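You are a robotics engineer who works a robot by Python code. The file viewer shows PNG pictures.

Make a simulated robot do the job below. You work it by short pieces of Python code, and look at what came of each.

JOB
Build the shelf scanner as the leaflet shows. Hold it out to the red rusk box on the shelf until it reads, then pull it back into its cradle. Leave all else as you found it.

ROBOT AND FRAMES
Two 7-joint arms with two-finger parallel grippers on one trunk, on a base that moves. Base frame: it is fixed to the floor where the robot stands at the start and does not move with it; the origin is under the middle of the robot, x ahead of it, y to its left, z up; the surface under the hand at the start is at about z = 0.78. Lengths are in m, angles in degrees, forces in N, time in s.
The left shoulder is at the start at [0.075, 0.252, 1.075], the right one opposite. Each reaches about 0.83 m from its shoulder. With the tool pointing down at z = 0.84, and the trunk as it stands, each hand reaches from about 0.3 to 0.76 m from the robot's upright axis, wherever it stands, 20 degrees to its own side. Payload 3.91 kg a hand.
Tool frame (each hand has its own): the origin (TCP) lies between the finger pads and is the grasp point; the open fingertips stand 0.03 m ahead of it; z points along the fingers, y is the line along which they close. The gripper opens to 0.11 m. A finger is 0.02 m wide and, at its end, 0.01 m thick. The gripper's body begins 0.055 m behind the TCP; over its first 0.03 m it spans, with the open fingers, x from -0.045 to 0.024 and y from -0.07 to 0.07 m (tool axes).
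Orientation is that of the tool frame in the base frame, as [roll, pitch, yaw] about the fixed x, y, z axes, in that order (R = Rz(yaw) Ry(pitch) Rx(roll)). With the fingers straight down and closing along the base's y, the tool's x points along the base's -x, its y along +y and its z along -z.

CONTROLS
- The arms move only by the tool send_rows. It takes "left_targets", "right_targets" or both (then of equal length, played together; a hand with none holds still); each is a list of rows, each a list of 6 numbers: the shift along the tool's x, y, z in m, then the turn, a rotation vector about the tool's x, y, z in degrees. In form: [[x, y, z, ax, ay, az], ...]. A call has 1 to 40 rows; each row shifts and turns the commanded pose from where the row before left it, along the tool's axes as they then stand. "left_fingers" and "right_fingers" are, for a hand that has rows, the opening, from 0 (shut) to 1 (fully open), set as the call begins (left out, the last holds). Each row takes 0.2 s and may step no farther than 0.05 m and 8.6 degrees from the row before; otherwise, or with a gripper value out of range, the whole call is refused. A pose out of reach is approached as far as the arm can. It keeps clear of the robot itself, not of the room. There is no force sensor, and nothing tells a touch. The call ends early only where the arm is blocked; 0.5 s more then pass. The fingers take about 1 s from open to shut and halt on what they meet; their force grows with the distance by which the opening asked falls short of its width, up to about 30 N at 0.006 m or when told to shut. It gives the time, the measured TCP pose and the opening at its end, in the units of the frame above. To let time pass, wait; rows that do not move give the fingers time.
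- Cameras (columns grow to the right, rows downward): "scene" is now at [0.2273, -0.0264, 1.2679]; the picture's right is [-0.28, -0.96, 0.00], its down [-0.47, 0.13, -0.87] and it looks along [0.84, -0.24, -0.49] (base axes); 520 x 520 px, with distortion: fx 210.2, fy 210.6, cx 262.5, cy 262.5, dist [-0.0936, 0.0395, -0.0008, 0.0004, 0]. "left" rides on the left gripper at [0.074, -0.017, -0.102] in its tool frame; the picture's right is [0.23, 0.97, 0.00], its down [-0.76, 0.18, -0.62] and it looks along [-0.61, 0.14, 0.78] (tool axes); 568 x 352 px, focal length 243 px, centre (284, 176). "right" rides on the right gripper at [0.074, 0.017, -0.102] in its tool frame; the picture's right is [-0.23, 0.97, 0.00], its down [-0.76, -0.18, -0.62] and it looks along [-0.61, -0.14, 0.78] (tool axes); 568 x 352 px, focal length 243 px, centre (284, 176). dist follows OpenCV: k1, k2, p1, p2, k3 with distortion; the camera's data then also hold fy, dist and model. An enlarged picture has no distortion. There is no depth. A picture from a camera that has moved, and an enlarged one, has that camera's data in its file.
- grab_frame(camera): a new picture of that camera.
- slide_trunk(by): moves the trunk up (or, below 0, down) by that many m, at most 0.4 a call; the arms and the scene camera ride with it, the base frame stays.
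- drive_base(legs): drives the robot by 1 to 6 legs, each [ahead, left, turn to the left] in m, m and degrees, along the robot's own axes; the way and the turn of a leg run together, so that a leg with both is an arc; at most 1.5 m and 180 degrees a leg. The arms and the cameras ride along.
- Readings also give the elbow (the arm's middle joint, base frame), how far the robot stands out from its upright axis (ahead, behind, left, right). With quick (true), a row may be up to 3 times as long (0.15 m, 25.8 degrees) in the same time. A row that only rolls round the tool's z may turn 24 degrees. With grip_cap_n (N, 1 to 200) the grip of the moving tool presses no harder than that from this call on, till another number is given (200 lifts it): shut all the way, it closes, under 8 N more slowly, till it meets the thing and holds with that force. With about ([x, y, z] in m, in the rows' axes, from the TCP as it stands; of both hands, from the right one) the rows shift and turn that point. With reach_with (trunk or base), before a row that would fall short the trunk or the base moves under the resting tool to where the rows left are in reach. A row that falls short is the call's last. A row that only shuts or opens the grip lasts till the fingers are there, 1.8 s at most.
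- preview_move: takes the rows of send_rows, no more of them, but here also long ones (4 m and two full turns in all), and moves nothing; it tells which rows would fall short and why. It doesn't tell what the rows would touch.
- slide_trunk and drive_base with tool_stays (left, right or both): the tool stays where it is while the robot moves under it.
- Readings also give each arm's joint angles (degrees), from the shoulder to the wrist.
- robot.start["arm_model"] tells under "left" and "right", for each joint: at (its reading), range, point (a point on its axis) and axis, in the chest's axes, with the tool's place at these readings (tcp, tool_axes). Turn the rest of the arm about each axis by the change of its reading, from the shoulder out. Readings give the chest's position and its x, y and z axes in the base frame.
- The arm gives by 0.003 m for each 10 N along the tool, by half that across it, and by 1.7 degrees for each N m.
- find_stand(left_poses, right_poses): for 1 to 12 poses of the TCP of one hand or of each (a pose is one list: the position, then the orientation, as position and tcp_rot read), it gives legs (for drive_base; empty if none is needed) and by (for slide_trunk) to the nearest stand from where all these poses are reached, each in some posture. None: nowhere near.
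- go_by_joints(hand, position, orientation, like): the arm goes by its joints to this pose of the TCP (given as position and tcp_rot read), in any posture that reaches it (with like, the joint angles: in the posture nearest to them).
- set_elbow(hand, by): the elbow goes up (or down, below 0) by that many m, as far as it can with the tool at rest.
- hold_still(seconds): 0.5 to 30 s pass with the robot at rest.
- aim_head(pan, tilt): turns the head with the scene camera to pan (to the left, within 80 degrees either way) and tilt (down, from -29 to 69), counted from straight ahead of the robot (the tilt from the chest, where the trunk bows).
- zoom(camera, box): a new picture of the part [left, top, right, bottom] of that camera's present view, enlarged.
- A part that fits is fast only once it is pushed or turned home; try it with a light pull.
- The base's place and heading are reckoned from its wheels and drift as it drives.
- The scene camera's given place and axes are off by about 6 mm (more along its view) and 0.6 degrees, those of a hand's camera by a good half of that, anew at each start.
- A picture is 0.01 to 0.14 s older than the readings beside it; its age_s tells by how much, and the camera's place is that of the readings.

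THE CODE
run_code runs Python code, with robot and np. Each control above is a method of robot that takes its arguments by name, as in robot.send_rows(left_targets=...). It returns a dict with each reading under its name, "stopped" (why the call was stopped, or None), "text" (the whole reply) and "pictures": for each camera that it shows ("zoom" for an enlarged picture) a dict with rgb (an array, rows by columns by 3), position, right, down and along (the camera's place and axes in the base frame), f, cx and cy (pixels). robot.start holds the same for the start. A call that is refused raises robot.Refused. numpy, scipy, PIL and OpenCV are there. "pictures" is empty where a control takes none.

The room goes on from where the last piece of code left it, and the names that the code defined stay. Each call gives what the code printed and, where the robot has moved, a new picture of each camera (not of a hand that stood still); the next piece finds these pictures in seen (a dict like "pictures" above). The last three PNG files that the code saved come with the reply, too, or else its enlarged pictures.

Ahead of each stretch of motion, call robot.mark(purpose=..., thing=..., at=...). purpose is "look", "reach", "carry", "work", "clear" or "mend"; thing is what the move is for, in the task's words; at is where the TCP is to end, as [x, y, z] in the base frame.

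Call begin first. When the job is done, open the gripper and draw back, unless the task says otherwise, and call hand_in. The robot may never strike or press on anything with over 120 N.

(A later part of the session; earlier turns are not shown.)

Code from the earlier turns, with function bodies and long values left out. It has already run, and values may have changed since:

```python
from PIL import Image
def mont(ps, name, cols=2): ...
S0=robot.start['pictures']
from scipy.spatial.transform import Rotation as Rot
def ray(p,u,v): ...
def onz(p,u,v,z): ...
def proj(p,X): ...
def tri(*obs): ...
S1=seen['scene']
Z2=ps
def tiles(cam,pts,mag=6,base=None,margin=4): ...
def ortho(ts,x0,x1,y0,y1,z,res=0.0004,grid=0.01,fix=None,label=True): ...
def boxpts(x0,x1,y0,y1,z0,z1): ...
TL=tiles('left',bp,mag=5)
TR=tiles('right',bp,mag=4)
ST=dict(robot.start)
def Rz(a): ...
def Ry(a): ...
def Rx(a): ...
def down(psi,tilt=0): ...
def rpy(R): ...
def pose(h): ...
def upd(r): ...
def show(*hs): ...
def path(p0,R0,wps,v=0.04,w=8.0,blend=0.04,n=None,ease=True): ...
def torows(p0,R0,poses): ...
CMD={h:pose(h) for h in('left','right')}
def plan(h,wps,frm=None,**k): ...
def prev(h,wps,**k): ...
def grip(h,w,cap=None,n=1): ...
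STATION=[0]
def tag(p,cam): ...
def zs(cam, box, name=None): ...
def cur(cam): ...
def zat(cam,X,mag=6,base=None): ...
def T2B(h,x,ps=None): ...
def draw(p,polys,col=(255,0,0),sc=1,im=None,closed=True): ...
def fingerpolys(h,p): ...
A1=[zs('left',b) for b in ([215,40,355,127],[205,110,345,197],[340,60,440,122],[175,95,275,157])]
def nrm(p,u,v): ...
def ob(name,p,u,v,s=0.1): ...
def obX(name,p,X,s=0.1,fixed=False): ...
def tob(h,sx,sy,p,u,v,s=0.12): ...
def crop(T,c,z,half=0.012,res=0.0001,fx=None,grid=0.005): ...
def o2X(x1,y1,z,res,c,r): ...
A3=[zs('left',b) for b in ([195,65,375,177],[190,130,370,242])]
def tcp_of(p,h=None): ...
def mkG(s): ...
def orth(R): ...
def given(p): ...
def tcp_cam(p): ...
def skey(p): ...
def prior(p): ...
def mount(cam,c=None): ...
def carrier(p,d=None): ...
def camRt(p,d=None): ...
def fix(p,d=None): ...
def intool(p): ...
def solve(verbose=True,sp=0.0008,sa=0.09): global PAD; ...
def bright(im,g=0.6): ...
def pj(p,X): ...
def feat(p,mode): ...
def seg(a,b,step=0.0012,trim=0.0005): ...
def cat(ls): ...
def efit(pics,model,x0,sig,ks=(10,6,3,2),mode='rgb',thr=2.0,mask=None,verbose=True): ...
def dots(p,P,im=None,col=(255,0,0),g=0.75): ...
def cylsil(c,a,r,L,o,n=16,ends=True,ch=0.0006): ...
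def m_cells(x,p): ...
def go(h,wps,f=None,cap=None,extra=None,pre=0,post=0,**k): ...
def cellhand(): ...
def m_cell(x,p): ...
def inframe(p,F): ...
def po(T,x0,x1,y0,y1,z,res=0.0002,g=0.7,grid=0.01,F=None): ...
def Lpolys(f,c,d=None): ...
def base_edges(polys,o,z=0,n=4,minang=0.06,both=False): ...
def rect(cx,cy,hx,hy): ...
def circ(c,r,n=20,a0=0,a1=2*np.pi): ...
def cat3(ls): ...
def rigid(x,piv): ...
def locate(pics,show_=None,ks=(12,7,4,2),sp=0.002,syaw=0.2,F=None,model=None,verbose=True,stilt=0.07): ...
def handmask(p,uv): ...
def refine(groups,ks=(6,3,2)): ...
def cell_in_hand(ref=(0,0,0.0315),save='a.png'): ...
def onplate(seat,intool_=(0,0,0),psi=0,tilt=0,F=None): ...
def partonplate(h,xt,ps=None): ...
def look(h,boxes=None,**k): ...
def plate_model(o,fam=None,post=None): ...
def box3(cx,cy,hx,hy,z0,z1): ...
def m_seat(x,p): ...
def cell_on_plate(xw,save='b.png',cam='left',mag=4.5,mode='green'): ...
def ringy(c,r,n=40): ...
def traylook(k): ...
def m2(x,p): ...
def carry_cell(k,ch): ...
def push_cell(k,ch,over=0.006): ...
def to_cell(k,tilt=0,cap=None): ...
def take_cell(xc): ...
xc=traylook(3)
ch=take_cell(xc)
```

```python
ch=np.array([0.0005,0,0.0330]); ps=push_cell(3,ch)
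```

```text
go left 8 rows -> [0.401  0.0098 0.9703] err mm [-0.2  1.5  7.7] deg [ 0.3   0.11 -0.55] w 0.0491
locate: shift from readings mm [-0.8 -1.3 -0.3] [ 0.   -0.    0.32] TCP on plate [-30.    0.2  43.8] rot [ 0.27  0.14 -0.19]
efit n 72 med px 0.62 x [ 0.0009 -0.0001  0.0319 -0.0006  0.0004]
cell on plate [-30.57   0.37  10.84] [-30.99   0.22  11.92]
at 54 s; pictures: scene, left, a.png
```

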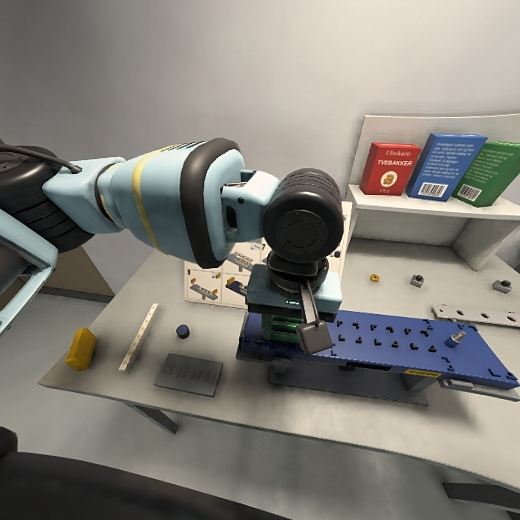

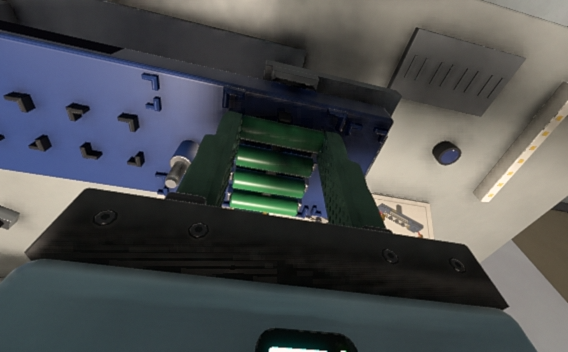

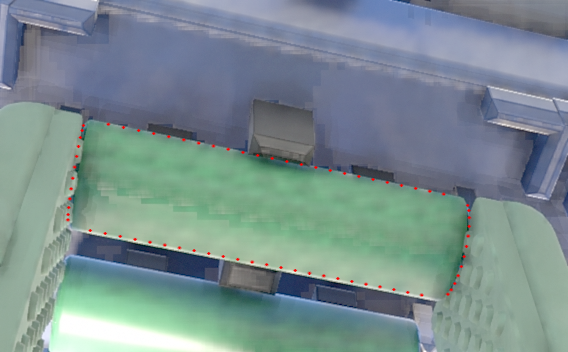

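```python
r=go('left',[onplate([-0.03,0,0.0103],ch)],v=0.008)
robot.mark(purpose='clear', thing='fourth cell', at=[0.36,0.26,1.02])
c0=CMD['left'][0]
r=go('left',[(c0+[0,0,0.06],None),([0.36,0.26,1.02],down(0))],f=0.062,pre=2,blend=0.04)
Sb=tiles('scene',boxpts(0.385,0.475,-0.03,0.05,0.925,0.945),mag=7)
for p in Sb: tag(p,'scene')
Image.fromarray(Sb[0]['rgb']).save('a.png')
s1=fix(tag(S1,'scene'))
print('wall foot',onz(s1,32,292,0),onz(s1,110,302,0),'side',onz(s1,2,312,0))
print('table',onz(s1,38,382,0.78),onz(s1,156,245,0.78))
l0=fix(TL[-1]); print('yellow',onz(l0,318,221,0.83),onz(l0,338,224,0.83),'wall foot',onz(l0,440,152,0),onz(l0,480,165,0))
robot.mark(purpose='look', thing='the way round the table', at=[0.36,0.26,1.02])
r=upd(robot.aim_head(pan=50,tilt=25)); print(r['head pan, tilt'],r['stopped'])
```

```text
go left 1 rows -> [0.4013 0.0095 0.9704] err mm [0.1 1.2 1.8] deg [ 0.29  0.21 -0.55] w 0.0491
go left 11 rows -> [0.3622 0.2639 1.0225] err mm [2.2 3.9 2.5] deg [ 0.   0.3 -0.2] w 0.062
wall foot [0.9449 2.0767 0.    ] [0.9786 1.3575 0.    ] side [0.7505 2.0759 0.    ]
table [0.2886 0.512  0.78  ] [0.7874 0.5406 0.78  ]
yellow [0.9444 0.2683 0.83  ] [0.944  0.3392 0.83  ] wall foot [0.9959 1.24   0.    ] [1.0289 1.5799 0.    ]
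[50.0, 25.0] None
at 59 s; pictures: scene, left, a.png
```

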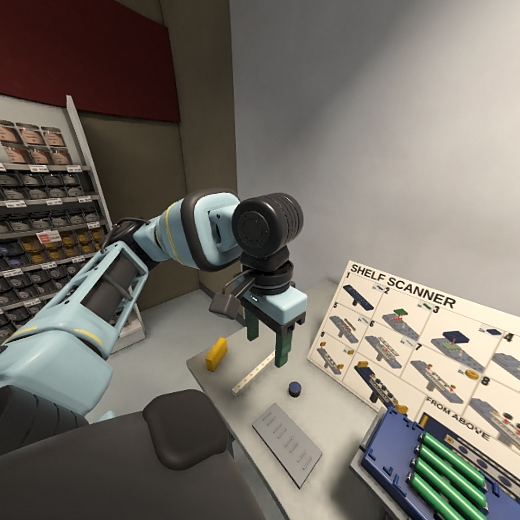

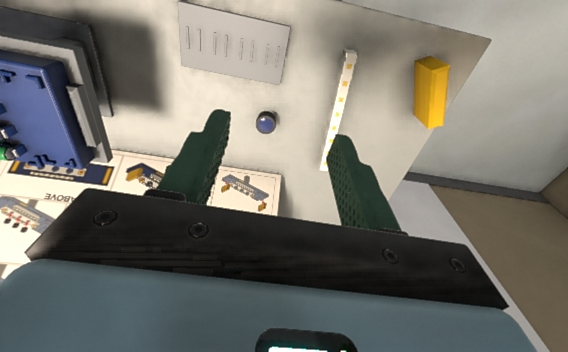

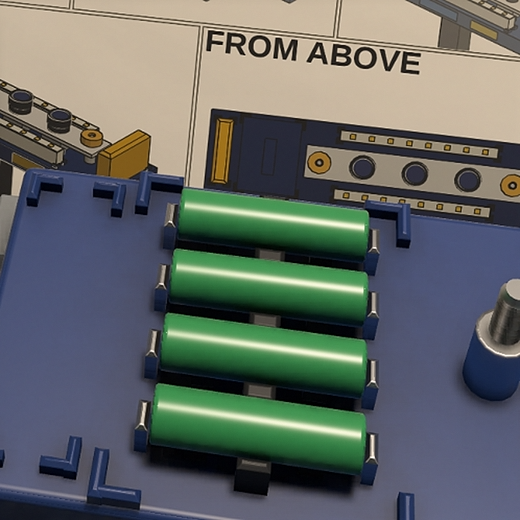

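```python
S2=cur('scene'); s2=fix(S2)
ps=[zs('scene',b) for b in ([270,230,400,360],[80,250,240,410])]
mont(ps,'a.png')
print('rack foot',onz(s2,146,341,0),onz(s2,110,354,0),'corner',onz(s2,203,290,0),onz(s2,140,312,0))
show()
print(ST['stands out'])
```

```text
rack foot [0.252 1.605 0.   ] [-0.0009  1.6373  0.    ] corner [0.9576 2.0125 0.    ] [0.3002 2.0404 0.    ]
left [0.3625, 0.2637, 1.0224] [179.9, -0.3, 179.8] w 0.062 q [136.5, 62.8, -79.0, 131.4, 112.2, -103.7, 71.9] elb [0.248, 0.5369, 1.1313]
right [0.3252, -0.2837, 1.2113] [179.9, 0.0, -180.0] w 0.1102 q [31.6, 134.6, 39.1, 111.7, 146.2, -99.4, 43.1] elb [0.0926, -0.4756, 1.3291]
t 59.1 base [-0.0006, -0.0005, 0.1] chest [0.0579, 0.0004, 1.0891] stopped None
[0.41, 0.308, 0.601, 0.557]
at 59 s; pictures: a.png
```

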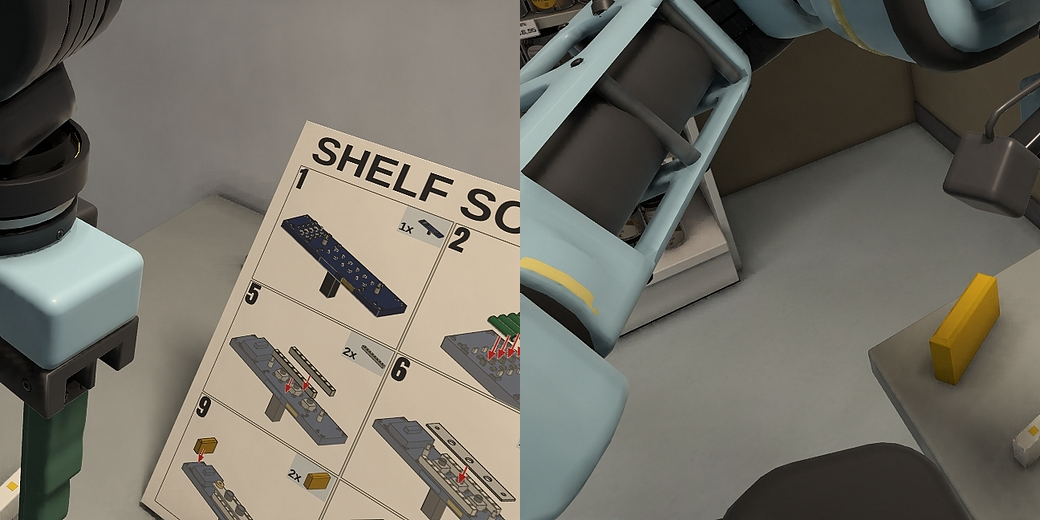

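```python
print('table back-left',onz(s2,325,278.5,0.78),'front-left',onz(s2,187,359,0.78))
print('leg foot L',onz(s1,178,427,0),onz(s1,174,433,0))
s0=fix(tag(dict(S0['scene']),'scene'))
print('legs R',onz(s0,398,466,0),onz(s0,430,451,0), 'table R',onz(s0,368,240,0.78),onz(s0,520,385,0.78))
for T,nm in((A1[0],'A1'),):
    pass
base_imgs=[np.array(Image.fromarray(S1['rgb'][380:520,60:260]).resize((600,420),Image.BICUBIC)),np.array(Image.fromarray(S0['scene']['rgb'][380:520,320:520]).resize((600,420),Image.BICUBIC))]
mont([bright(b,0.6) for b in base_imgs],'a.png')
for pos in([0.9,0.27,0.86],[0.8,0.1,0.84],[0.75,0.0,0.84]):
    r_=robot.find_stand(left_poses=[list(pos)+list(rpy(down(-45)))]); print(pos,r_['text'])
```

```text
table back-left [0.984  0.5439 0.78  ] front-left [0.2929 0.5213 0.78  ]
leg foot L [0.3603 0.4618 0.    ] [0.3346 0.4697 0.    ]
legs R [ 0.3761 -0.7193  0.    ] [ 0.3772 -0.9119  0.    ] table R [ 1.1389 -0.9451  0.78  ] [ 0.3204 -0.6841  0.78  ]
[0.9, 0.27, 0.86] legs: [[0.225, 0.0, 0.0], [0.0, 0.0, -15.0]]
by: 0.0
[0.8, 0.1, 0.84] legs: [[0.225, -0.075, 0.0]]
by: 0.0
[0.75, 0.0, 0.84] legs: [[0.225, -0.075, 0.0]]
by: 0.0
at 59 s; pictures: scene, a.png
```

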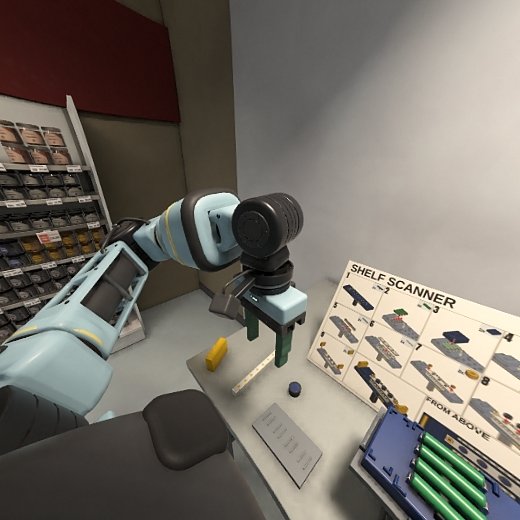

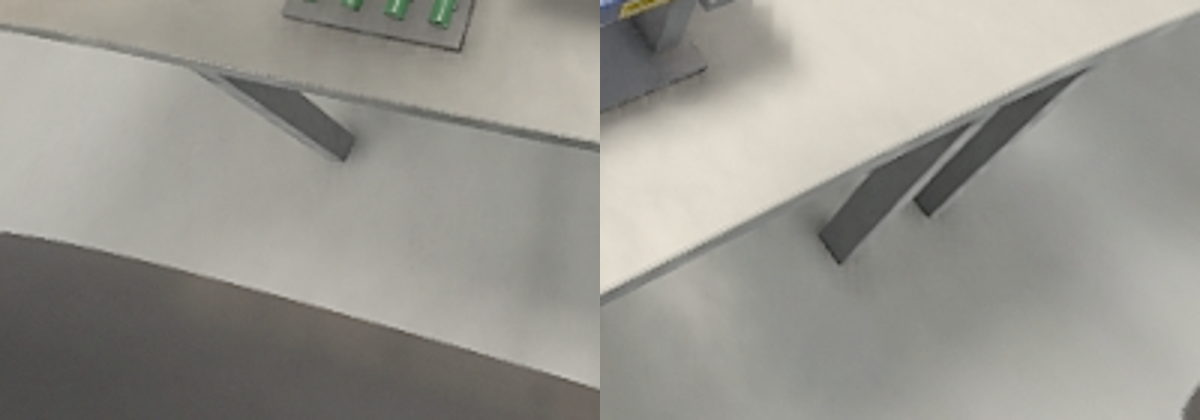

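```python
CMD['left']=pose('left')
wp=[([0.64,0.43,1.03],down(-38,-22))]
prev('left',wp)
robot.mark(purpose='look', thing='battery cover behind the leaflet', at=[0.64,0.43,1.03])
r=go('left',wp)
show('left')
```

```text
10 rows: every row is in reach
go left 10 rows -> [0.6407 0.4279 1.0305] err mm [ 0.7 -2.1  0.5] deg [ 0.15 -0.11 -0.13] w 0.062
left [0.6407, 0.4279, 1.0305] [179.8, 22.0, 141.8] w 0.062 q [126.8, 53.7, -76.2, 66.0, 94.9, -88.4, -24.8] elb [0.2915, 0.504, 1.1156]
t 61.5 base [-0.0006, -0.0005, 0.1] chest [0.0584, 0.0009, 1.0927] stopped None
at 61 s; pictures: scene, left
```

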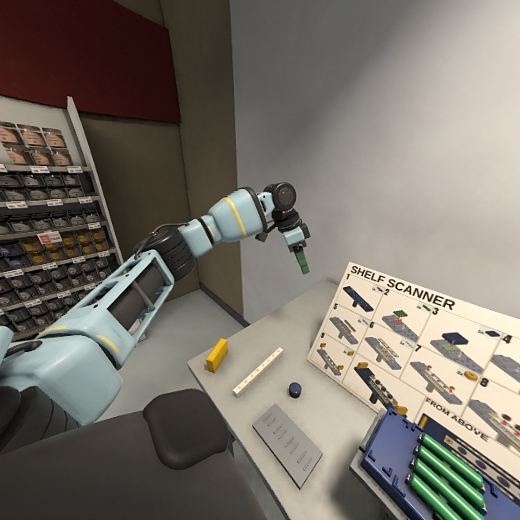

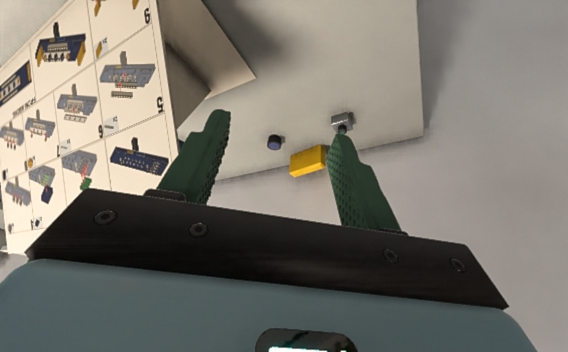

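```python
C1=[zs('left',b) for b in ([140,50,330,168],[250,90,400,183],[150,110,300,203])]
mont([bright(p['rgb'],0.8) for p in C1],'a.png')
c1=fix(cur('left'))
for n,(u,v,z) in dict(lens=(274,143,0.797),bump=(310,167,0.82),mod=(343,122,0.795),prop=(257,77,0.78),corner=(423,135,0.78),back=(220,180,0.78),f1=(215,110,0.78),f2=(180,135,0.78),f3=(160,185,0.78)).items(): print(n,onz(c1,u,v,z))
```

```text
lens [0.8829 0.2681 0.797 ]
bump [0.9573 0.3176 0.82  ]
mod [0.8745 0.4098 0.795 ]
prop [0.7453 0.3099 0.78  ]
corner [0.9792 0.5359 0.78  ]
back [0.999  0.0307 0.78  ]
f1 [0.7765 0.2    0.78  ]
f2 [0.8067 0.0785 0.78  ]
f3 [ 0.965  -0.1758  0.78  ]
at 61 s; pictures: a.png
```

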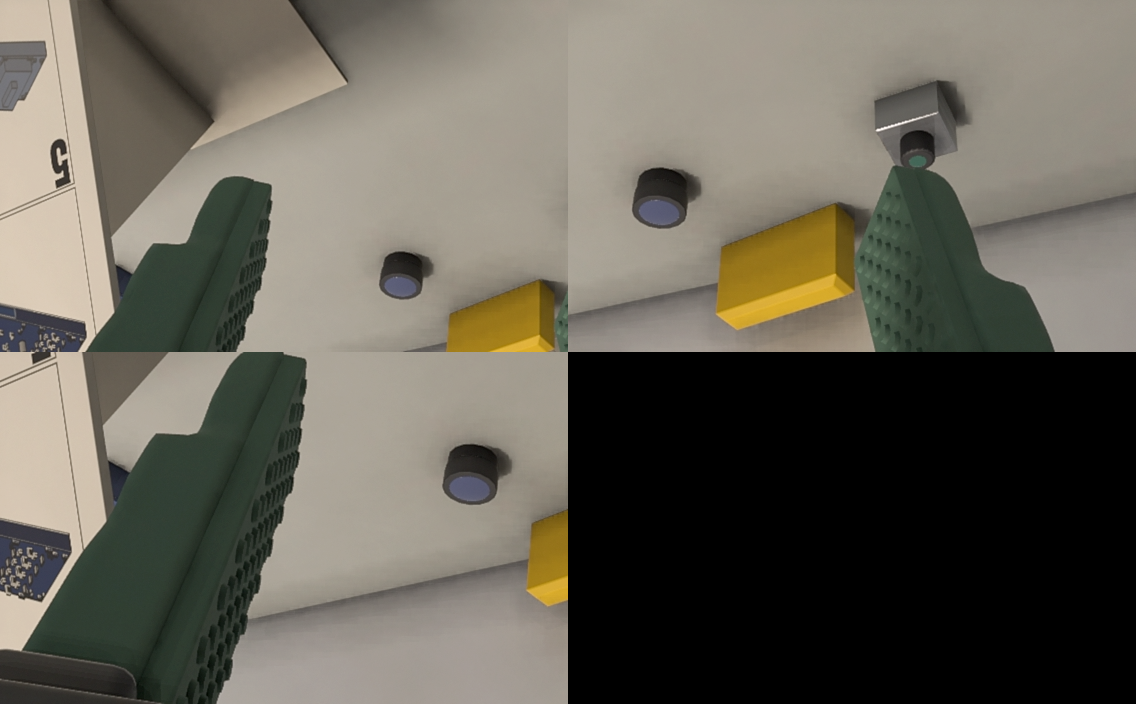

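```python
def fake(h,t,R):
    m,M=mount(h); Rc=R@M; return dict(position=np.array(t)+R@m,right=Rc[:,0],down=Rc[:,1],along=Rc[:,2],f=243.3,cx=284.,cy=176.,fixed=True)
v4=fake('left',*carrier(A1[0])); v6=fake('left',*carrier(A3[0])); v21=fake('left',[0.3635,0.217,0.8425],down(-88.3)); v35=fake('left',[0.364,0.186,0.8425],down(-88.5)); v47=fake('left',[0.369,0.1545,0.844],down(-88.9))
print('hub1 disc',tri((v4,153,44),(v6,136,50),(v21,136,33),(v35,130,15)))
print('hub2 disc',tri((v6,148,150),(v21,148,139),(v35,149,126),(v47,148,116)))
print('hub2 front',tri((v6,167,150),(v21,170,139),(v35,171,128),(v47,168,117)))
print('bracket',onz(v4,200,15,0.3),onz(v4,197,100,0.3))
print(ST['chest position'],ST['chest axes'],ST['trunk travel left (down, up)'])
print(np.degrees(np.arcsin(-ST['chest axes'][0][2])))
print('chest front edge', [onz(s1,u,v,1.12) for u,v in((150,462),(260,482),(380,515))])
z=zs('left',[165,120,205,160]); Image.fromarray(bright(z['rgb'])).save('a.png')
print(onz(c1,179,139,0.78),onz(c1,183,142,0.78))
```

```text
hub1 disc (array([0.099 , 0.1462, 0.4204]), [0.007, 0.0061, 0.0007, 0.0064])
hub2 disc (array([ 0.102 , -0.087 ,  0.4154]), [0.0036, 0.0038, 0.0033, 0.0044])
hub2 front (array([ 0.1426, -0.0909,  0.394 ]), [0.0057, 0.0018, 0.0038, 0.0009])
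bracket [0.1691 0.2021 0.3   ] [ 0.1692 -0.0129  0.3   ]
[0.0584, 0.0009, 1.0927] [[0.8577, 0.0, -0.5141], [0.0, 1.0, 0.0], [0.5141, 0.0, 0.8577]] [-0.343, 0.171]
30.937316689641474
chest front edge [array([0.2196, 0.0672, 1.12  ]), array([0.2226, 0.0162, 1.12  ]), array([ 0.2237, -0.0324,  1.12  ])]
[0.8162 0.0653 0.78  ] [0.8276 0.0655 0.78  ]
at 61 s; pictures: a.png
```

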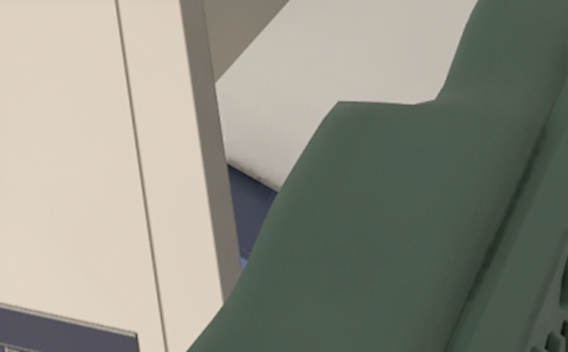

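```python
r0=fix(TR[-1])
print('leaf TL',tri((s0,54,268),(s1,184,191.5),(l0,383,222),(s2,347,260.5)))
print('leaf TR',tri((s0,241.5,243),(s1,352.5,202)))
print('leaf BL',tri((s0,80,404),(s1,184,301),(s2,305,355)))
print('leaf BR',onz(l0,209,76,0.785))
Zs=[fix(tag(p,'scene')) for p in Z2]
print('shelf FL top',tri((s0,243,242),(s1,357,207)),'right foot',onz(s0,356,272,0.78),onz(s1,481,270,0.78),'left foot',onz(s0,253,292,0.78))
print('red box',tri((s0,254,232),(s1,364,193)),tri((s0,284,228),(s1,402,194)),tri((s0,251,192),(s1,376,146)),tri((s0,285,189),(s1,421,148)))
print('panel TL',tri((s0,235.5,169),(s1,366,116)))
AM=robot.start['arm_model']
def fk(h,q,chest):
    a=AM[h]; R=np.eye(3); t=np.zeros(3); pts=[]; ax=[]
    for i in range(7):
        p=R@np.array(a['point'][i])+t; w=R@np.array(a['axis'][i]); w/=np.linalg.norm(w); pts.append(p); ax.append(w)
        Ri=Rot.from_rotvec(w*np.radians(q[i]-a['at'][i])).as_matrix(); R=Ri@R; t=Ri@(t-p)+p
    c,C=chest; tcp=R@np.array(a['tcp'])+t; Rt=R@orth(np.array(a['tool_axes']).T)
    return c+C@tcp,C@Rt,np.array(pts)@C.T+c,np.array(ax)@C.T
def chest_now(): return np.array(ST['chest position']),np.array(ST['chest axes']).T
for h in('left','right'):
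    t,R,pts,ax=fk(h,ST[h+'_joint angles'],chest_now()); print(h,t,pose(h)[0],rpy(R)); print(pts, ST[h+'_elbow'])
```

```text
leaf TL (array([0.6874, 0.3015, 1.0469]), [0.0056, 0.0006, 0.0047, 0.0066])
leaf TR (array([ 0.7176, -0.1125,  1.0412]), [0.0015, 0.0015])
leaf BL (array([0.6059, 0.348 , 0.7092]), [0.0042, 0.0032, 0.007])
leaf BR [ 0.5654 -0.1145  0.785 ]
shelf FL top (array([ 0.632 , -0.1014,  1.0747]), [0.0079, 0.0079]) right foot [ 0.8545 -0.639   0.78  ] [ 0.8561 -0.642   0.78  ] left foot [ 0.8438 -0.1677  0.78  ]
red box (array([ 0.9438, -0.2004,  0.9796]), [0.0004, 0.0004]) (array([ 0.8884, -0.2967,  1.0065]), [0.0019, 0.0019]) (array([ 0.9364, -0.1915,  1.1263]), [0.001, 0.001]) (array([ 0.9419, -0.3172,  1.1283]), [0.0022, 0.0022])
panel TL (array([ 0.9533, -0.1457,  1.1983]), [0.0022, 0.0022])
left [0.6425 0.4288 1.0302] [0.6407 0.4279 1.0305] [179.8272  21.9499 141.7795]
[[0.0756 0.1829 1.0824]
 [0.0756 0.2529 1.0824]
 [0.1343 0.3334 1.0885]
 [0.2941 0.5039 1.1121]
 [0.3924 0.5136 1.1407]
 [0.5864 0.4723 1.2064]
 [0.6026 0.4598 1.1554]] [0.2915, 0.504, 1.1156]
right [ 0.3279 -0.2824  1.2097] [ 0.3252 -0.2837  1.2112] [-179.9801    0.0928 -179.9067]
[[ 0.0756 -0.1811  1.0824]
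 [ 0.0756 -0.2511  1.0824]
 [ 0.0753 -0.3226  1.1522]
 [ 0.0981 -0.4761  1.3284]
 [ 0.1776 -0.4241  1.3679]
 [ 0.3276 -0.2823  1.3997]
 [ 0.3277 -0.2823  1.3447]] [0.0939, -0.4752, 1.3287]
at 61 s; pictures: none, as the robot has not moved
```

```python
def chest_at(bx,by,th,dz=0):
    pit=30.94-70*dz; return np.array([bx,by,0])+Rz(th)@[0.0584,0,1.0927+dz],Rz(th)@Ry(pit)
def ik(h,t,R,chest,q0,iters=60,lam=0.02,elb=None):
    q=np.array(q0,float); lo,hi=np.array(AM[h]['range']).T
    for it in range(iters):
        p,Q,pts,ax=fk(h,q,chest); e=np.concatenate([t-p,0.25*Rot.from_matrix(R@Q.T).as_rotvec()])
        J=np.vstack([np.cross(ax,p-pts).T,0.25*ax.T]); 
        free=np.ones(7,bool)
        for _ in range(3):
            Jf=J*free; Ji=Jf.T@np.linalg.inv(Jf@Jf.T+lam**2*np.eye(6)*min(1,np.linalg.norm(e)*20+1e-4)); dq=Ji@e
            if elb is not None and it<iters-15:
                Je=(np.cross(ax,pts[3]-pts).T*[1,1,1,0,0,0,0])*free; dq+=(np.diag(free*1.)-Ji@Jf)@(Je.T@(elb-pts[3]))*6
            bad=((q>=hi-1.01)&(dq>0))|((q<=lo+1.01)&(dq<0))
            if not (bad&free).any(): break
            free&=~bad
        dq=np.degrees(dq); dq*=min(1,20/max(1e-9,np.abs(dq).max())); q=np.clip(q+dq,lo+1,hi-1)
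        if elb is None and np.linalg.norm(e)<2e-4: break
    p,Q,pts,ax=fk(h,q,chest); return q,np.linalg.norm(t-p)+0.25*Rot.from_matrix(R@Q.T).magnitude(),pts
def segd(a,b,c,d,n=25):
    s=np.linspace(0,1,n)[:,None]; P=a+s*(b-a); v=d-c; u=np.clip((P-c)@v/(v@v),0,1)[:,None]; return np.linalg.norm(P-c-u*v,axis=1).min()
LT=(np.array([0.68,0.302,1.047]),np.array([0.693,-0.113,1.047])); LL=(LT[0],np.array([0.55,0.298,0.785]))
def clr(pts): return min(segd(pts[i],pts[j],*E) for i,j in((1,3),(3,4),(4,5)) for E in(LT,LL))
tgt=np.array([0.83,0.02,0.837])
for h,q0 in(('left',ST['left_joint angles']),):
  for bx,by,th in((0.2,0.1,0),(0.25,0.1,0),(0.25,0.0,0),(0.25,-0.1,0),(0.2,-0.1,0),(0.2,-0.2,0),(0.25,-0.2,0),(0.22,0.05,-20),(0.2,-0.05,-20)):
    for dz in(0.08,0.16):
        ch_=chest_at(bx,by,th,dz); out=[]
        for el in(None,np.array([0.6,0.1,1.6])):
            q,e,pts=ik(h,tgt,down(0),ch_,q0,elb=el); out.append('e%.3f clr %.3f q%s'%(e,clr(pts),q.round().astype(int)))
        print(h,bx,by,th,dz,*out)
```

```text
left 0.2 0.1 0 0.08 e0.020 clr 0.014 q[101 -22 -90  17  81 -77  40] e0.020 clr 0.014 q[101 -22 -90  17  81 -77  40]
left 0.2 0.1 0 0.16 e0.094 clr 0.030 q[ 88 -22 -96   5  84 -69  34] e0.098 clr 0.035 q[  89  -22 -125    5  115  -68   33]
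left 0.25 0.1 0 0.08 e0.000 clr 0.025 q[102 -12 -93  42  81 -80  56] e0.000 clr 0.080 q[ 120  -22 -145   42  140  -60   48]
left 0.25 0.1 0 0.16 e0.000 clr 0.043 q[ 87 -22 -95  19  80 -72  44] e0.000 clr 0.042 q[ 87 -22 -94  19  79 -72  44]
left 0.25 0.0 0 0.08 e0.000 clr 0.029 q[102   7 -94  65  80 -80  59] e0.000 clr 0.102 q[ 128   -8 -146   65  136  -49   48]
left 0.25 0.0 0 0.16 e0.000 clr 0.054 q[ 90   3 -97  55  77 -72  55] e0.000 clr 0.104 q[ 110   -9 -146   55  130  -47   48]
left 0.25 -0.1 0 0.08 e0.000 clr 0.029 q[102  23 -94  77  80 -79  56] e0.000 clr 0.106 q[ 131    6 -146   77  128  -45   47]
left 0.25 -0.1 0 0.16 e0.000 clr 0.055 q[ 90  19 -97  68  77 -71  53] e0.000 clr 0.110 q[ 114    4 -146   68  123  -42   47]
left 0.2 -0.1 0 0.08 e0.000 clr 0.021 q[103  15 -93  60  83 -79  45] e0.000 clr 0.084 q[ 125    3 -146   60  135  -52   35]
left 0.2 -0.1 0 0.16 e0.000 clr 0.042 q[ 90  10 -96  48  81 -71  40] e0.000 clr 0.087 q[ 108    0 -146   48  133  -50   33]
left 0.2 -0.2 0 0.08 e0.000 clr 0.019 q[103  28 -92  65  83 -78  38] e0.000 clr 0.083 q[ 127   15 -146   65  130  -51   29]
left 0.2 -0.2 0 0.16 e0.000 clr 0.041 q[ 91  23 -95  55  83 -69  34] e0.000 clr 0.088 q[ 110   12 -146   55  130  -47   26]
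left 0.25 -0.2 0 0.08 e0.000 clr 0.026 q[102  36 -93  82  81 -78  48] e0.000 clr 0.100 q[ 132   20 -146   82  121  -46   41]
left 0.25 -0.2 0 0.16 e0.000 clr 0.052 q[ 90  32 -97  73  79 -69  45] e0.000 clr 0.107 q[ 115   18 -146   73  118  -41   40]
left 0.22 0.05 -20 0.08 e0.000 clr 0.050 q[102  30 -93  80  80 -79  71] e0.000 clr 0.121 q[ 131   15 -146   80  124  -46   63]
left 0.22 0.05 -20 0.16 e0.000 clr 0.083 q[ 90  26 -96  71  77 -70  68] e0.000 clr 0.124 q[ 114   12 -146   71  121  -42   62]
left 0.2 -0.05 -20 0.08 e0.000 clr 0.045 q[102  44 -93  85  81 -77  63] e0.000 clr 0.115 q[ 133   30 -146   85  116  -47   58]
left 0.2 -0.05 -20 0.16 e0.000 clr 0.077 q[ 90  40 -97  77  79 -68  60] e0.000 clr 0.121 q[ 116   26 -146   77  114  -41   57]
at 61 s; pictures: none, as the robot has not moved
```

```python
robot.mark(purpose='reach', thing='battery cover', at=[0.83,0.02,0.84])
r=upd(robot.slide_trunk(by=0.15)); show(); print(ST['chest axes'],ST['stands out'],ST['trunk travel left (down, up)'])
CMD={h:pose(h) for h in CMD}
r=go('left',[([0.555,0.25,1.19],down(0))])
r=upd(robot.aim_head(pan=15,tilt=45)); show(); print(ST['stands out'],ST['head pan, tilt'])
```

```text
left [0.6421, 0.4285, 1.1785] [-180.0, 21.8, 141.6] w 0.062 q [98.1, 37.0, -44.7, 44.5, 68.4, -98.3, -36.5] elb [0.3042, 0.4364, 1.2388]
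right [0.3275, -0.2834, 1.3599] [-180.0, -0.1, -179.9] w 0.1102 q [7.3, 140.6, 34.5, 105.6, 144.9, -93.9, 36.3] elb [0.0719, -0.4533, 1.5038]
t 63.9 base [-0.0005, -0.0005, 0.1] chest [0.0019, -0.0005, 1.2429] stopped None
[[0.976, 0.0, -0.2177], [0.0, 1.0, -0.0002], [0.2177, 0.0002, 0.976]] [0.683, 0.28, 0.533, 0.531] [-0.493, 0.021]
go left 7 rows -> [0.5534 0.2483 1.1928] err mm [-1.6 -1.7  2.8] deg [ 0.2 -0.1  0.5] w 0.062
left [0.5537, 0.2483, 1.1927] [179.9, 0.1, -179.6] w 0.062 q [105.3, 32.7, -68.2, 73.3, 85.2, -113.0, 40.4] elb [0.3153, 0.4072, 1.2649]
right [0.3259, -0.2839, 1.3598] [-180.0, 0.2, -180.0] w 0.1102 q [7.5, 140.5, 34.5, 105.6, 144.9, -93.9, 36.3] elb [0.0704, -0.4512, 1.5043]
t 67.1 base [-0.0006, -0.0005, 0.1] chest [0.0015, -0.0008, 1.2431] stopped None
[0.605, 0.28, 0.487, 0.531] [15.0, 45.0]
at 67 s; pictures: scene, right, left
```

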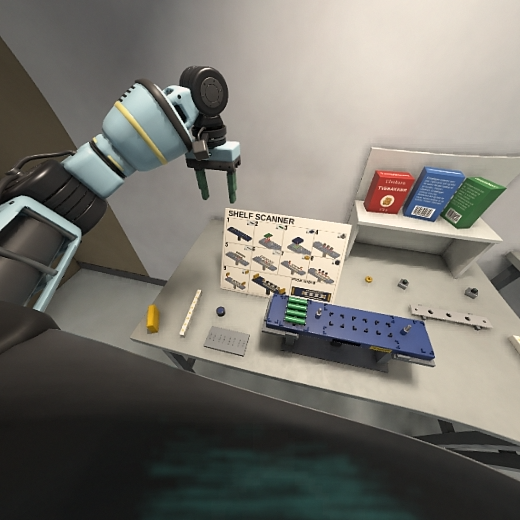

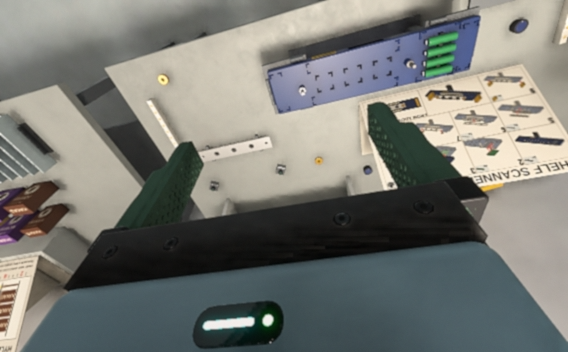

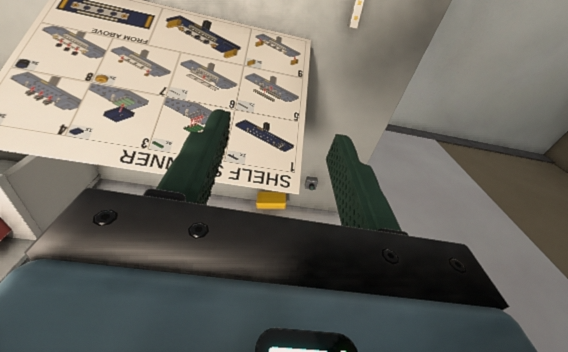

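```python
def chest_at(bx,by,th,dz=0.15):
    f=dz/0.15; pit=30.94-18.4*(0.6*f+0.4*f*f); return np.array([bx,by,0])+Rz(th)@[0.0584-0.057*(0.3*f+0.7*f*f),0,1.0927+dz],Rz(th)@Ry(pit)
for bx,by,th in((0.2,0.05,-25),(0.2,-0.03,-25),(0.2,0.05,-35),(0.2,-0.03,-35),(0.2,-0.1,-35),(0.2,0.03,-45),(0.18,0.0,-40)):
    ch_=chest_at(bx,by,th); out=[]
    for el in(None,np.array([0.6,0.1,1.6])):
        q,e,pts=ik('left',tgt,down(th),ch_,ST['left_joint angles'],elb=el); out.append('e%.3f clr %.3f q%s'%(e,clr(pts),q.round().astype(int)))
    print(bx,by,th,*out,'hand',np.array([bx,by,0])+Rz(th)@pose('left')[0])
D1=[zs('right',b) for b in([310,125,420,193],[190,125,330,212],[100,50,220,125])]; r1=cur('right')
D2=[zs('scene',b) for b in([330,140,510,320],)]; S3=cur('scene')
mont(D1+D2,'a.png')
print('lens3',onz(fix(r1),367,170,0.797))
```

```text
0.2 0.05 -25 e0.000 clr 0.035 q[ 77  23 -77  52  70 -77  29] e0.000 clr 0.101 q[ 102   13 -146   52  132  -49   22] hand [0.8068 0.041  1.1927]
0.2 -0.03 -25 e0.000 clr 0.035 q[ 74  36 -76  65  71 -77  28] e0.000 clr 0.108 q[ 106   25 -146   65  124  -45   23] hand [ 0.8068 -0.039   1.1927]
0.2 0.05 -35 e0.000 clr 0.050 q[ 72  41 -76  69  71 -76  28] e0.000 clr 0.119 q[ 107   30 -146   69  121  -44   24] hand [ 0.796  -0.0642  1.1927]
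0.2 -0.03 -35 e0.000 clr 0.056 q[ 69  53 -75  79  73 -74  25] e0.000 clr 0.121 q[ 110   42 -146   79  112  -42   24] hand [ 0.796  -0.1442  1.1927]
0.2 -0.1 -35 e0.000 clr 0.061 q[ 66  63 -75  83  75 -70  21] e0.000 clr 0.117 q[ 111   53 -146   83  106  -43   20] hand [ 0.796  -0.2142  1.1927]
0.2 0.03 -45 e0.000 clr 0.081 q[ 66  61 -75  84  74 -71  24] e0.000 clr 0.129 q[ 111   51 -146   84  105  -42   24] hand [ 0.7671 -0.186   1.1927]
0.18 0.0 -40 e0.000 clr 0.060 q[ 69  55 -75  76  75 -73  21] e0.000 clr 0.120 q[ 110   45 -146   76  113  -43   18] hand [ 0.7638 -0.1657  1.1927]
lens3 [ 0.8127 -0.1025  0.797 ]
at 67 s; pictures: a.png
```

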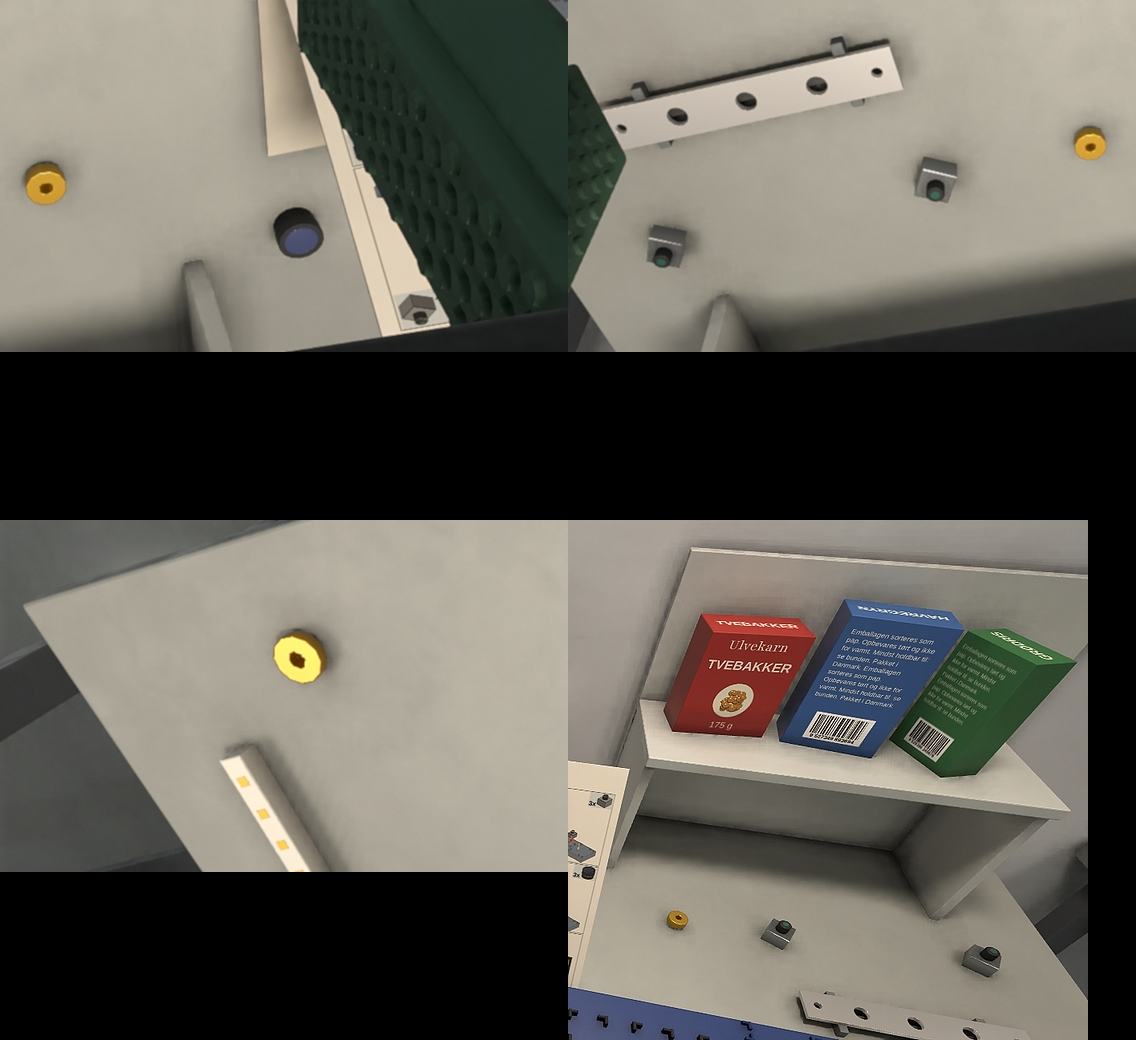

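```python
def inchest(p,chest):
    q=dict(fix(p)); c,C=chest; q.update(position=C.T@(q['position']-c),right=C.T@q['right'],down=C.T@q['down'],along=C.T@q['along']); return q
ch0=(np.array(robot.start['chest position']),np.array(robot.start['chest axes']).T)
for nm,p,chs,pts in(('S1',tag(S1,'scene'),ch0,[(20,450),(150,462),(260,482),(380,515)]),('S3',S3,chest_now(),[(60,330),(150,362),(260,388),(330,405),(400,428),(500,465)]),('S2',S2,(np.array([0.0579,0.0004,1.0891]),Ry(31.2)),[(235,480),(252,518),(222,440)])):
    q=inchest(p,chs); print(nm,q['position'])
    for u,v in pts:
        o,d=ray(q,u,v); print('  ',[ (o+d*(z-o[2])/d[2]).round(3)[:2].tolist() for z in(0.1,0,-0.2,-0.33)])
mont([bright(zs('right',b)['rgb'],0.6) for b in([200,0,400,124],[380,0,568,117])],'a.png')
```

```text
S1 [0.0517 0.0148 0.2238]
   [[0.122, 0.141], [0.179, 0.242], [0.293, 0.446], [0.367, 0.578]]
   [[0.128, 0.074], [0.189, 0.122], [0.312, 0.218], [0.392, 0.28]]
   [[0.132, 0.017], [0.197, 0.018], [0.326, 0.021], [0.411, 0.023]]
   [[0.133, -0.039], [0.199, -0.083], [0.332, -0.17], [0.417, -0.226]]
S3 [0.0769 0.0211 0.1979]
   [[0.119, 0.143], [0.162, 0.267], [0.248, 0.516], [0.304, 0.677]]
   [[0.118, 0.083], [0.161, 0.147], [0.246, 0.274], [0.301, 0.357]]
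   [[0.122, 0.028], [0.169, 0.036], [0.262, 0.051], [0.323, 0.061]]
   [[0.124, -0.003], [0.171, -0.027], [0.267, -0.076], [0.329, -0.108]]
   [[0.122, -0.031], [0.169, -0.084], [0.261, -0.191], [0.322, -0.26]]
   [[0.122, -0.062], [0.168, -0.147], [0.261, -0.317], [0.321, -0.427]]
S2 [0.0204 0.071  0.2313]
   [[0.124, 0.12], [0.202, 0.158], [0.359, 0.233], [0.462, 0.282]]
   [[0.123, 0.103], [0.201, 0.128], [0.358, 0.176], [0.459, 0.208]]
   [[0.129, 0.144], [0.211, 0.199], [0.377, 0.31], [0.484, 0.381]]
at 67 s; pictures: a.png
```

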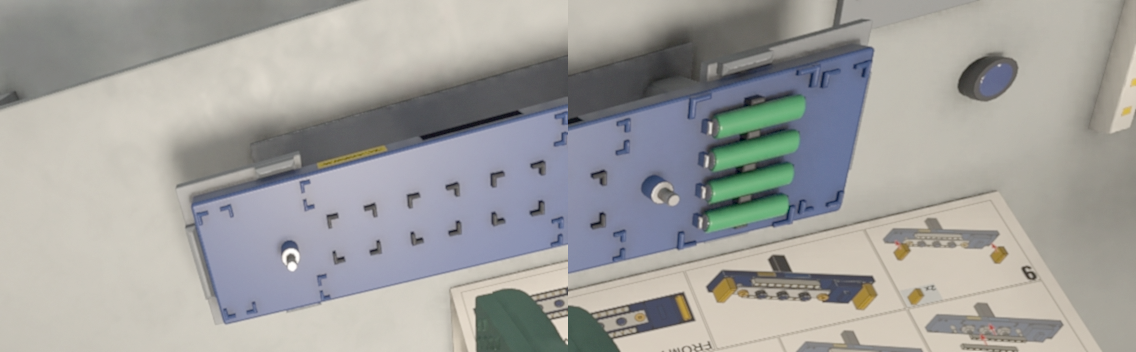

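```python
CMD['right']=pose('right')
wp=[(CMD['right'][0],down(125))]
prev('right',wp,w=20)
robot.mark(purpose='look', thing='own torso clearance to the table', at=list(CMD['right'][0]))
r=go('right',[(CMD['right'][0],CMD['right'][1]@Rz(-125))],w=20); show('right')
E1=cur('right'); Image.fromarray(bright(zs('right',[140,0,480,211])['rgb'],0.7)).save('a.png')
```

```text
8 rows: every row is in reach
go right 8 rows -> [ 0.3264 -0.2835  1.3603] err mm [0.5 0.4 0.5] deg [-0.06  0.28  0.2 ] w 0.1102
right [0.3264, -0.2835, 1.3603] [179.9, 0.0, -54.8] w 0.1102 q [-12.6, 128.7, 64.1, 105.4, 134.1, -106.6, -73.8] elb [0.1278, -0.4932, 1.4422]
t 69.1 base [-0.0006, -0.0005, 0.1] chest [0.001, -0.001, 1.2442] stopped None
at 69 s; pictures: scene, right, a.png
```

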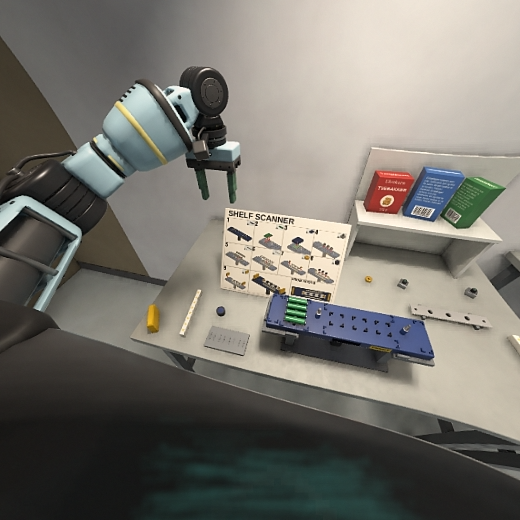

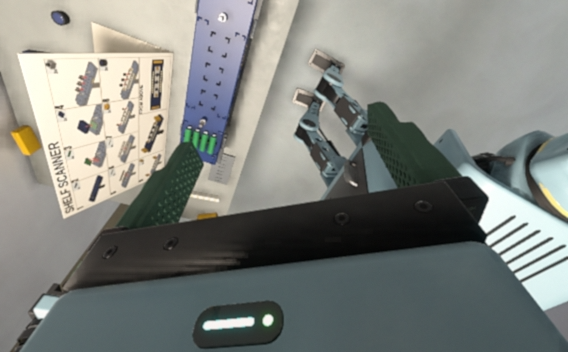

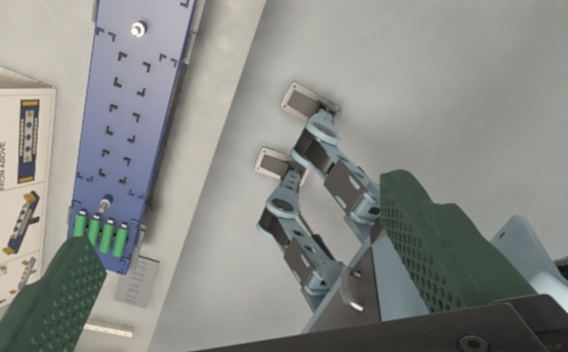

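```python
e1=fix(E1)
def ony(p,u,v,y): o,d=ray(p,u,v); return o+d*(y-o[1])/d[1]
print('L knee',ony(e1,294,134,0.12),'R knee',ony(e1,316,91,-0.10))
print('toes',onz(e1,293,100,0.02),onz(e1,308,63,0.02),onz(e1,316,49,0.02),'heel',onz(e1,344,68,0.02))
print('L thigh',ony(e1,322,178,0.15),'waist',[ony(e1,u,v,y) for u,v in((349,160),(335,180),(322,198)) for y in(0.0,0.08)])
print('lens3',onz(e1,60,17,0.797),tri((e1,60,17),(fix(r1),367,170)))
print('leaf',tri((e1,63,220),(s1,184,191.5),(s2,347,260.5)),tri((e1,17,54),(s1,352.5,202),(s0,241.5,243)))
Image.fromarray(bright(zs('right',[0,0,200,160])['rgb'],0.8)).save('a.png')
```

```text
L knee [0.1159 0.12   0.5095] R knee [ 0.124 -0.1    0.553]
toes [0.0953 0.1526 0.02  ] [ 0.1032 -0.0722  0.02  ] [ 0.0943 -0.1518  0.02  ] heel [-0.0948 -0.1258  0.02  ]
L thigh [-0.0124  0.15    0.7227] waist [array([-0.0273,  0.    ,  0.7886]), array([-0.1123,  0.08  ,  0.6366]), array([0.0521, 0.    , 0.9314]), array([-0.015 ,  0.08  ,  0.8114]), array([0.1061, 0.    , 1.0267]), array([0.051 , 0.08  , 0.9281])]
lens3 [ 0.8136 -0.0944  0.797 ] (array([ 0.7916, -0.1075,  0.8253]), [0.0025, 0.0025])
leaf (array([0.7038, 0.3156, 1.0416]), [0.0052, 0.0037, 0.0029]) (array([ 0.7117, -0.1105,  1.0448]), [0.0023, 0.0026, 0.0007])
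at 69 s; pictures: a.png
```

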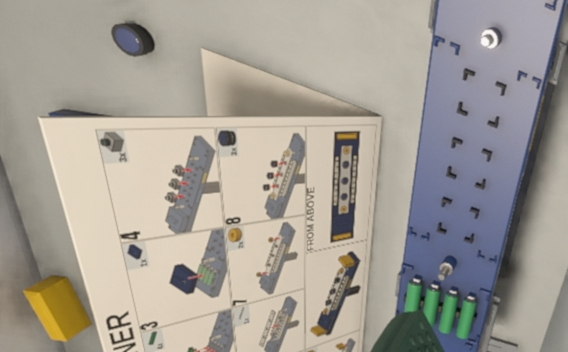

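```python
def leg_to(x,y,th):
    bx,by,bt=ST['robot x, y, heading']; d=(Rz(-bt)@[x-bx,y-by,0])[:2]; a=np.radians(th-bt)
    if abs(a)>1e-3: d=np.linalg.solve(np.array([[np.sin(a),np.cos(a)-1],[1-np.cos(a),np.sin(a)]])/a,d)
    return [float(d[0]),float(d[1]),float(th-bt)]
def drive(*wps,**k):
    legs=[]; save=ST['robot x, y, heading']
    for w in wps: legs.append(leg_to(*w)); ST['robot x, y, heading']=list(w)
    ST['robot x, y, heading']=save
    r=upd(robot.drive_base(legs=legs,**k)); STATION[0]+=1
    for h in CMD: CMD[h]=pose(h)
    print('drive',np.round(legs,3).tolist(),'->',ST['robot x, y, heading'],r['stopped'],[l for l in r['text'].split('\n') if 'short' in l or 'bump' in l]); return r
robot.mark(purpose='reach', thing='battery cover', at=[0.83,0.02,0.84])
r=drive((0.212,0.07,-30)); show()
F1=cur('left'); F1z=[zs('left',[170,20,400,163])]; Image.fromarray(bright(F1z[0]['rgb'],0.7)).save('a.png')
```

```text
drive [[0.189, 0.124, -30.1]] -> [0.2136, 0.0727, -29.7] None []
left [0.8144, 0.014, 1.1941] [180.0, 0.3, 150.7] w 0.062 q [105.1, 32.6, -68.3, 73.1, 85.2, -112.9, 40.2] elb [0.6902, 0.2696, 1.2653]
right [0.3549, -0.3349, 1.3605] [-179.9, 0.0, -84.6] w 0.1102 q [-12.5, 128.6, 64.0, 105.5, 134.1, -106.6, -73.6] elb [0.0827, -0.42, 1.4455]
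t 71.1 base [0.2136, 0.0727, -29.7] chest [0.2129, 0.07, 1.2457] stopped None
at 71 s; pictures: scene, right, left, a.png
```

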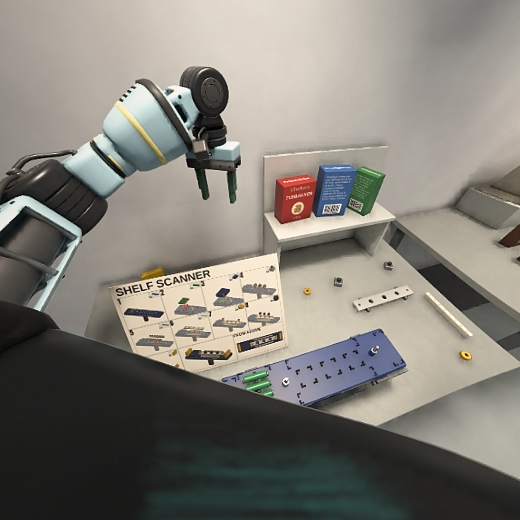

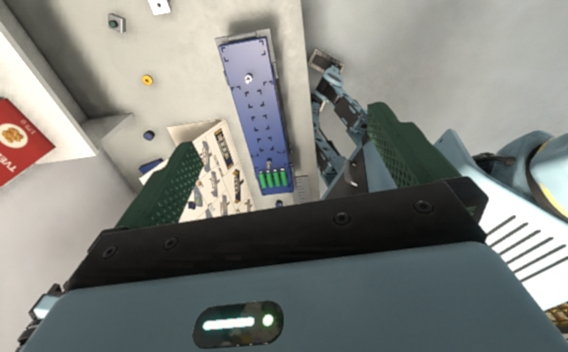

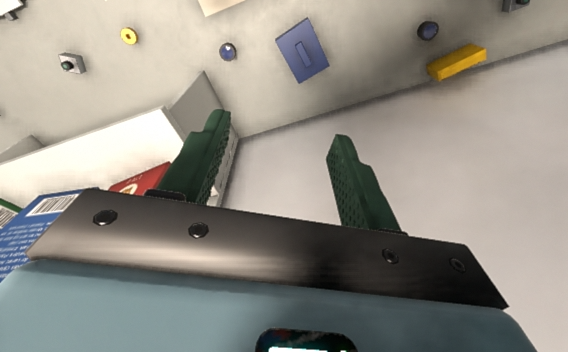

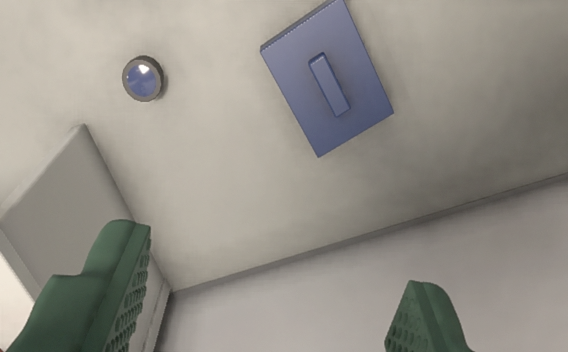

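```python
Fc=[zs('left',b) for b in([240,10,365,88],[180,20,275,79],[385,10,505,85],[470,0,565,59],[30,25,150,99])]
mont([bright(p['rgb'],0.8) for p in Fc[:4]],'a.png')
Image.fromarray(bright(ortho(Fc+[F1],0.72,1.02,-0.16,0.46,0.80,res=0.0006,fix=fix,grid=0.02),0.8)).save('b.png')
Fr=zs('right',[110,120,205,179]); Image.fromarray(bright(Fr['rgb'],0.7)).save('c.png')
```

```text
at 71 s; pictures: a.png, b.png, c.png
```

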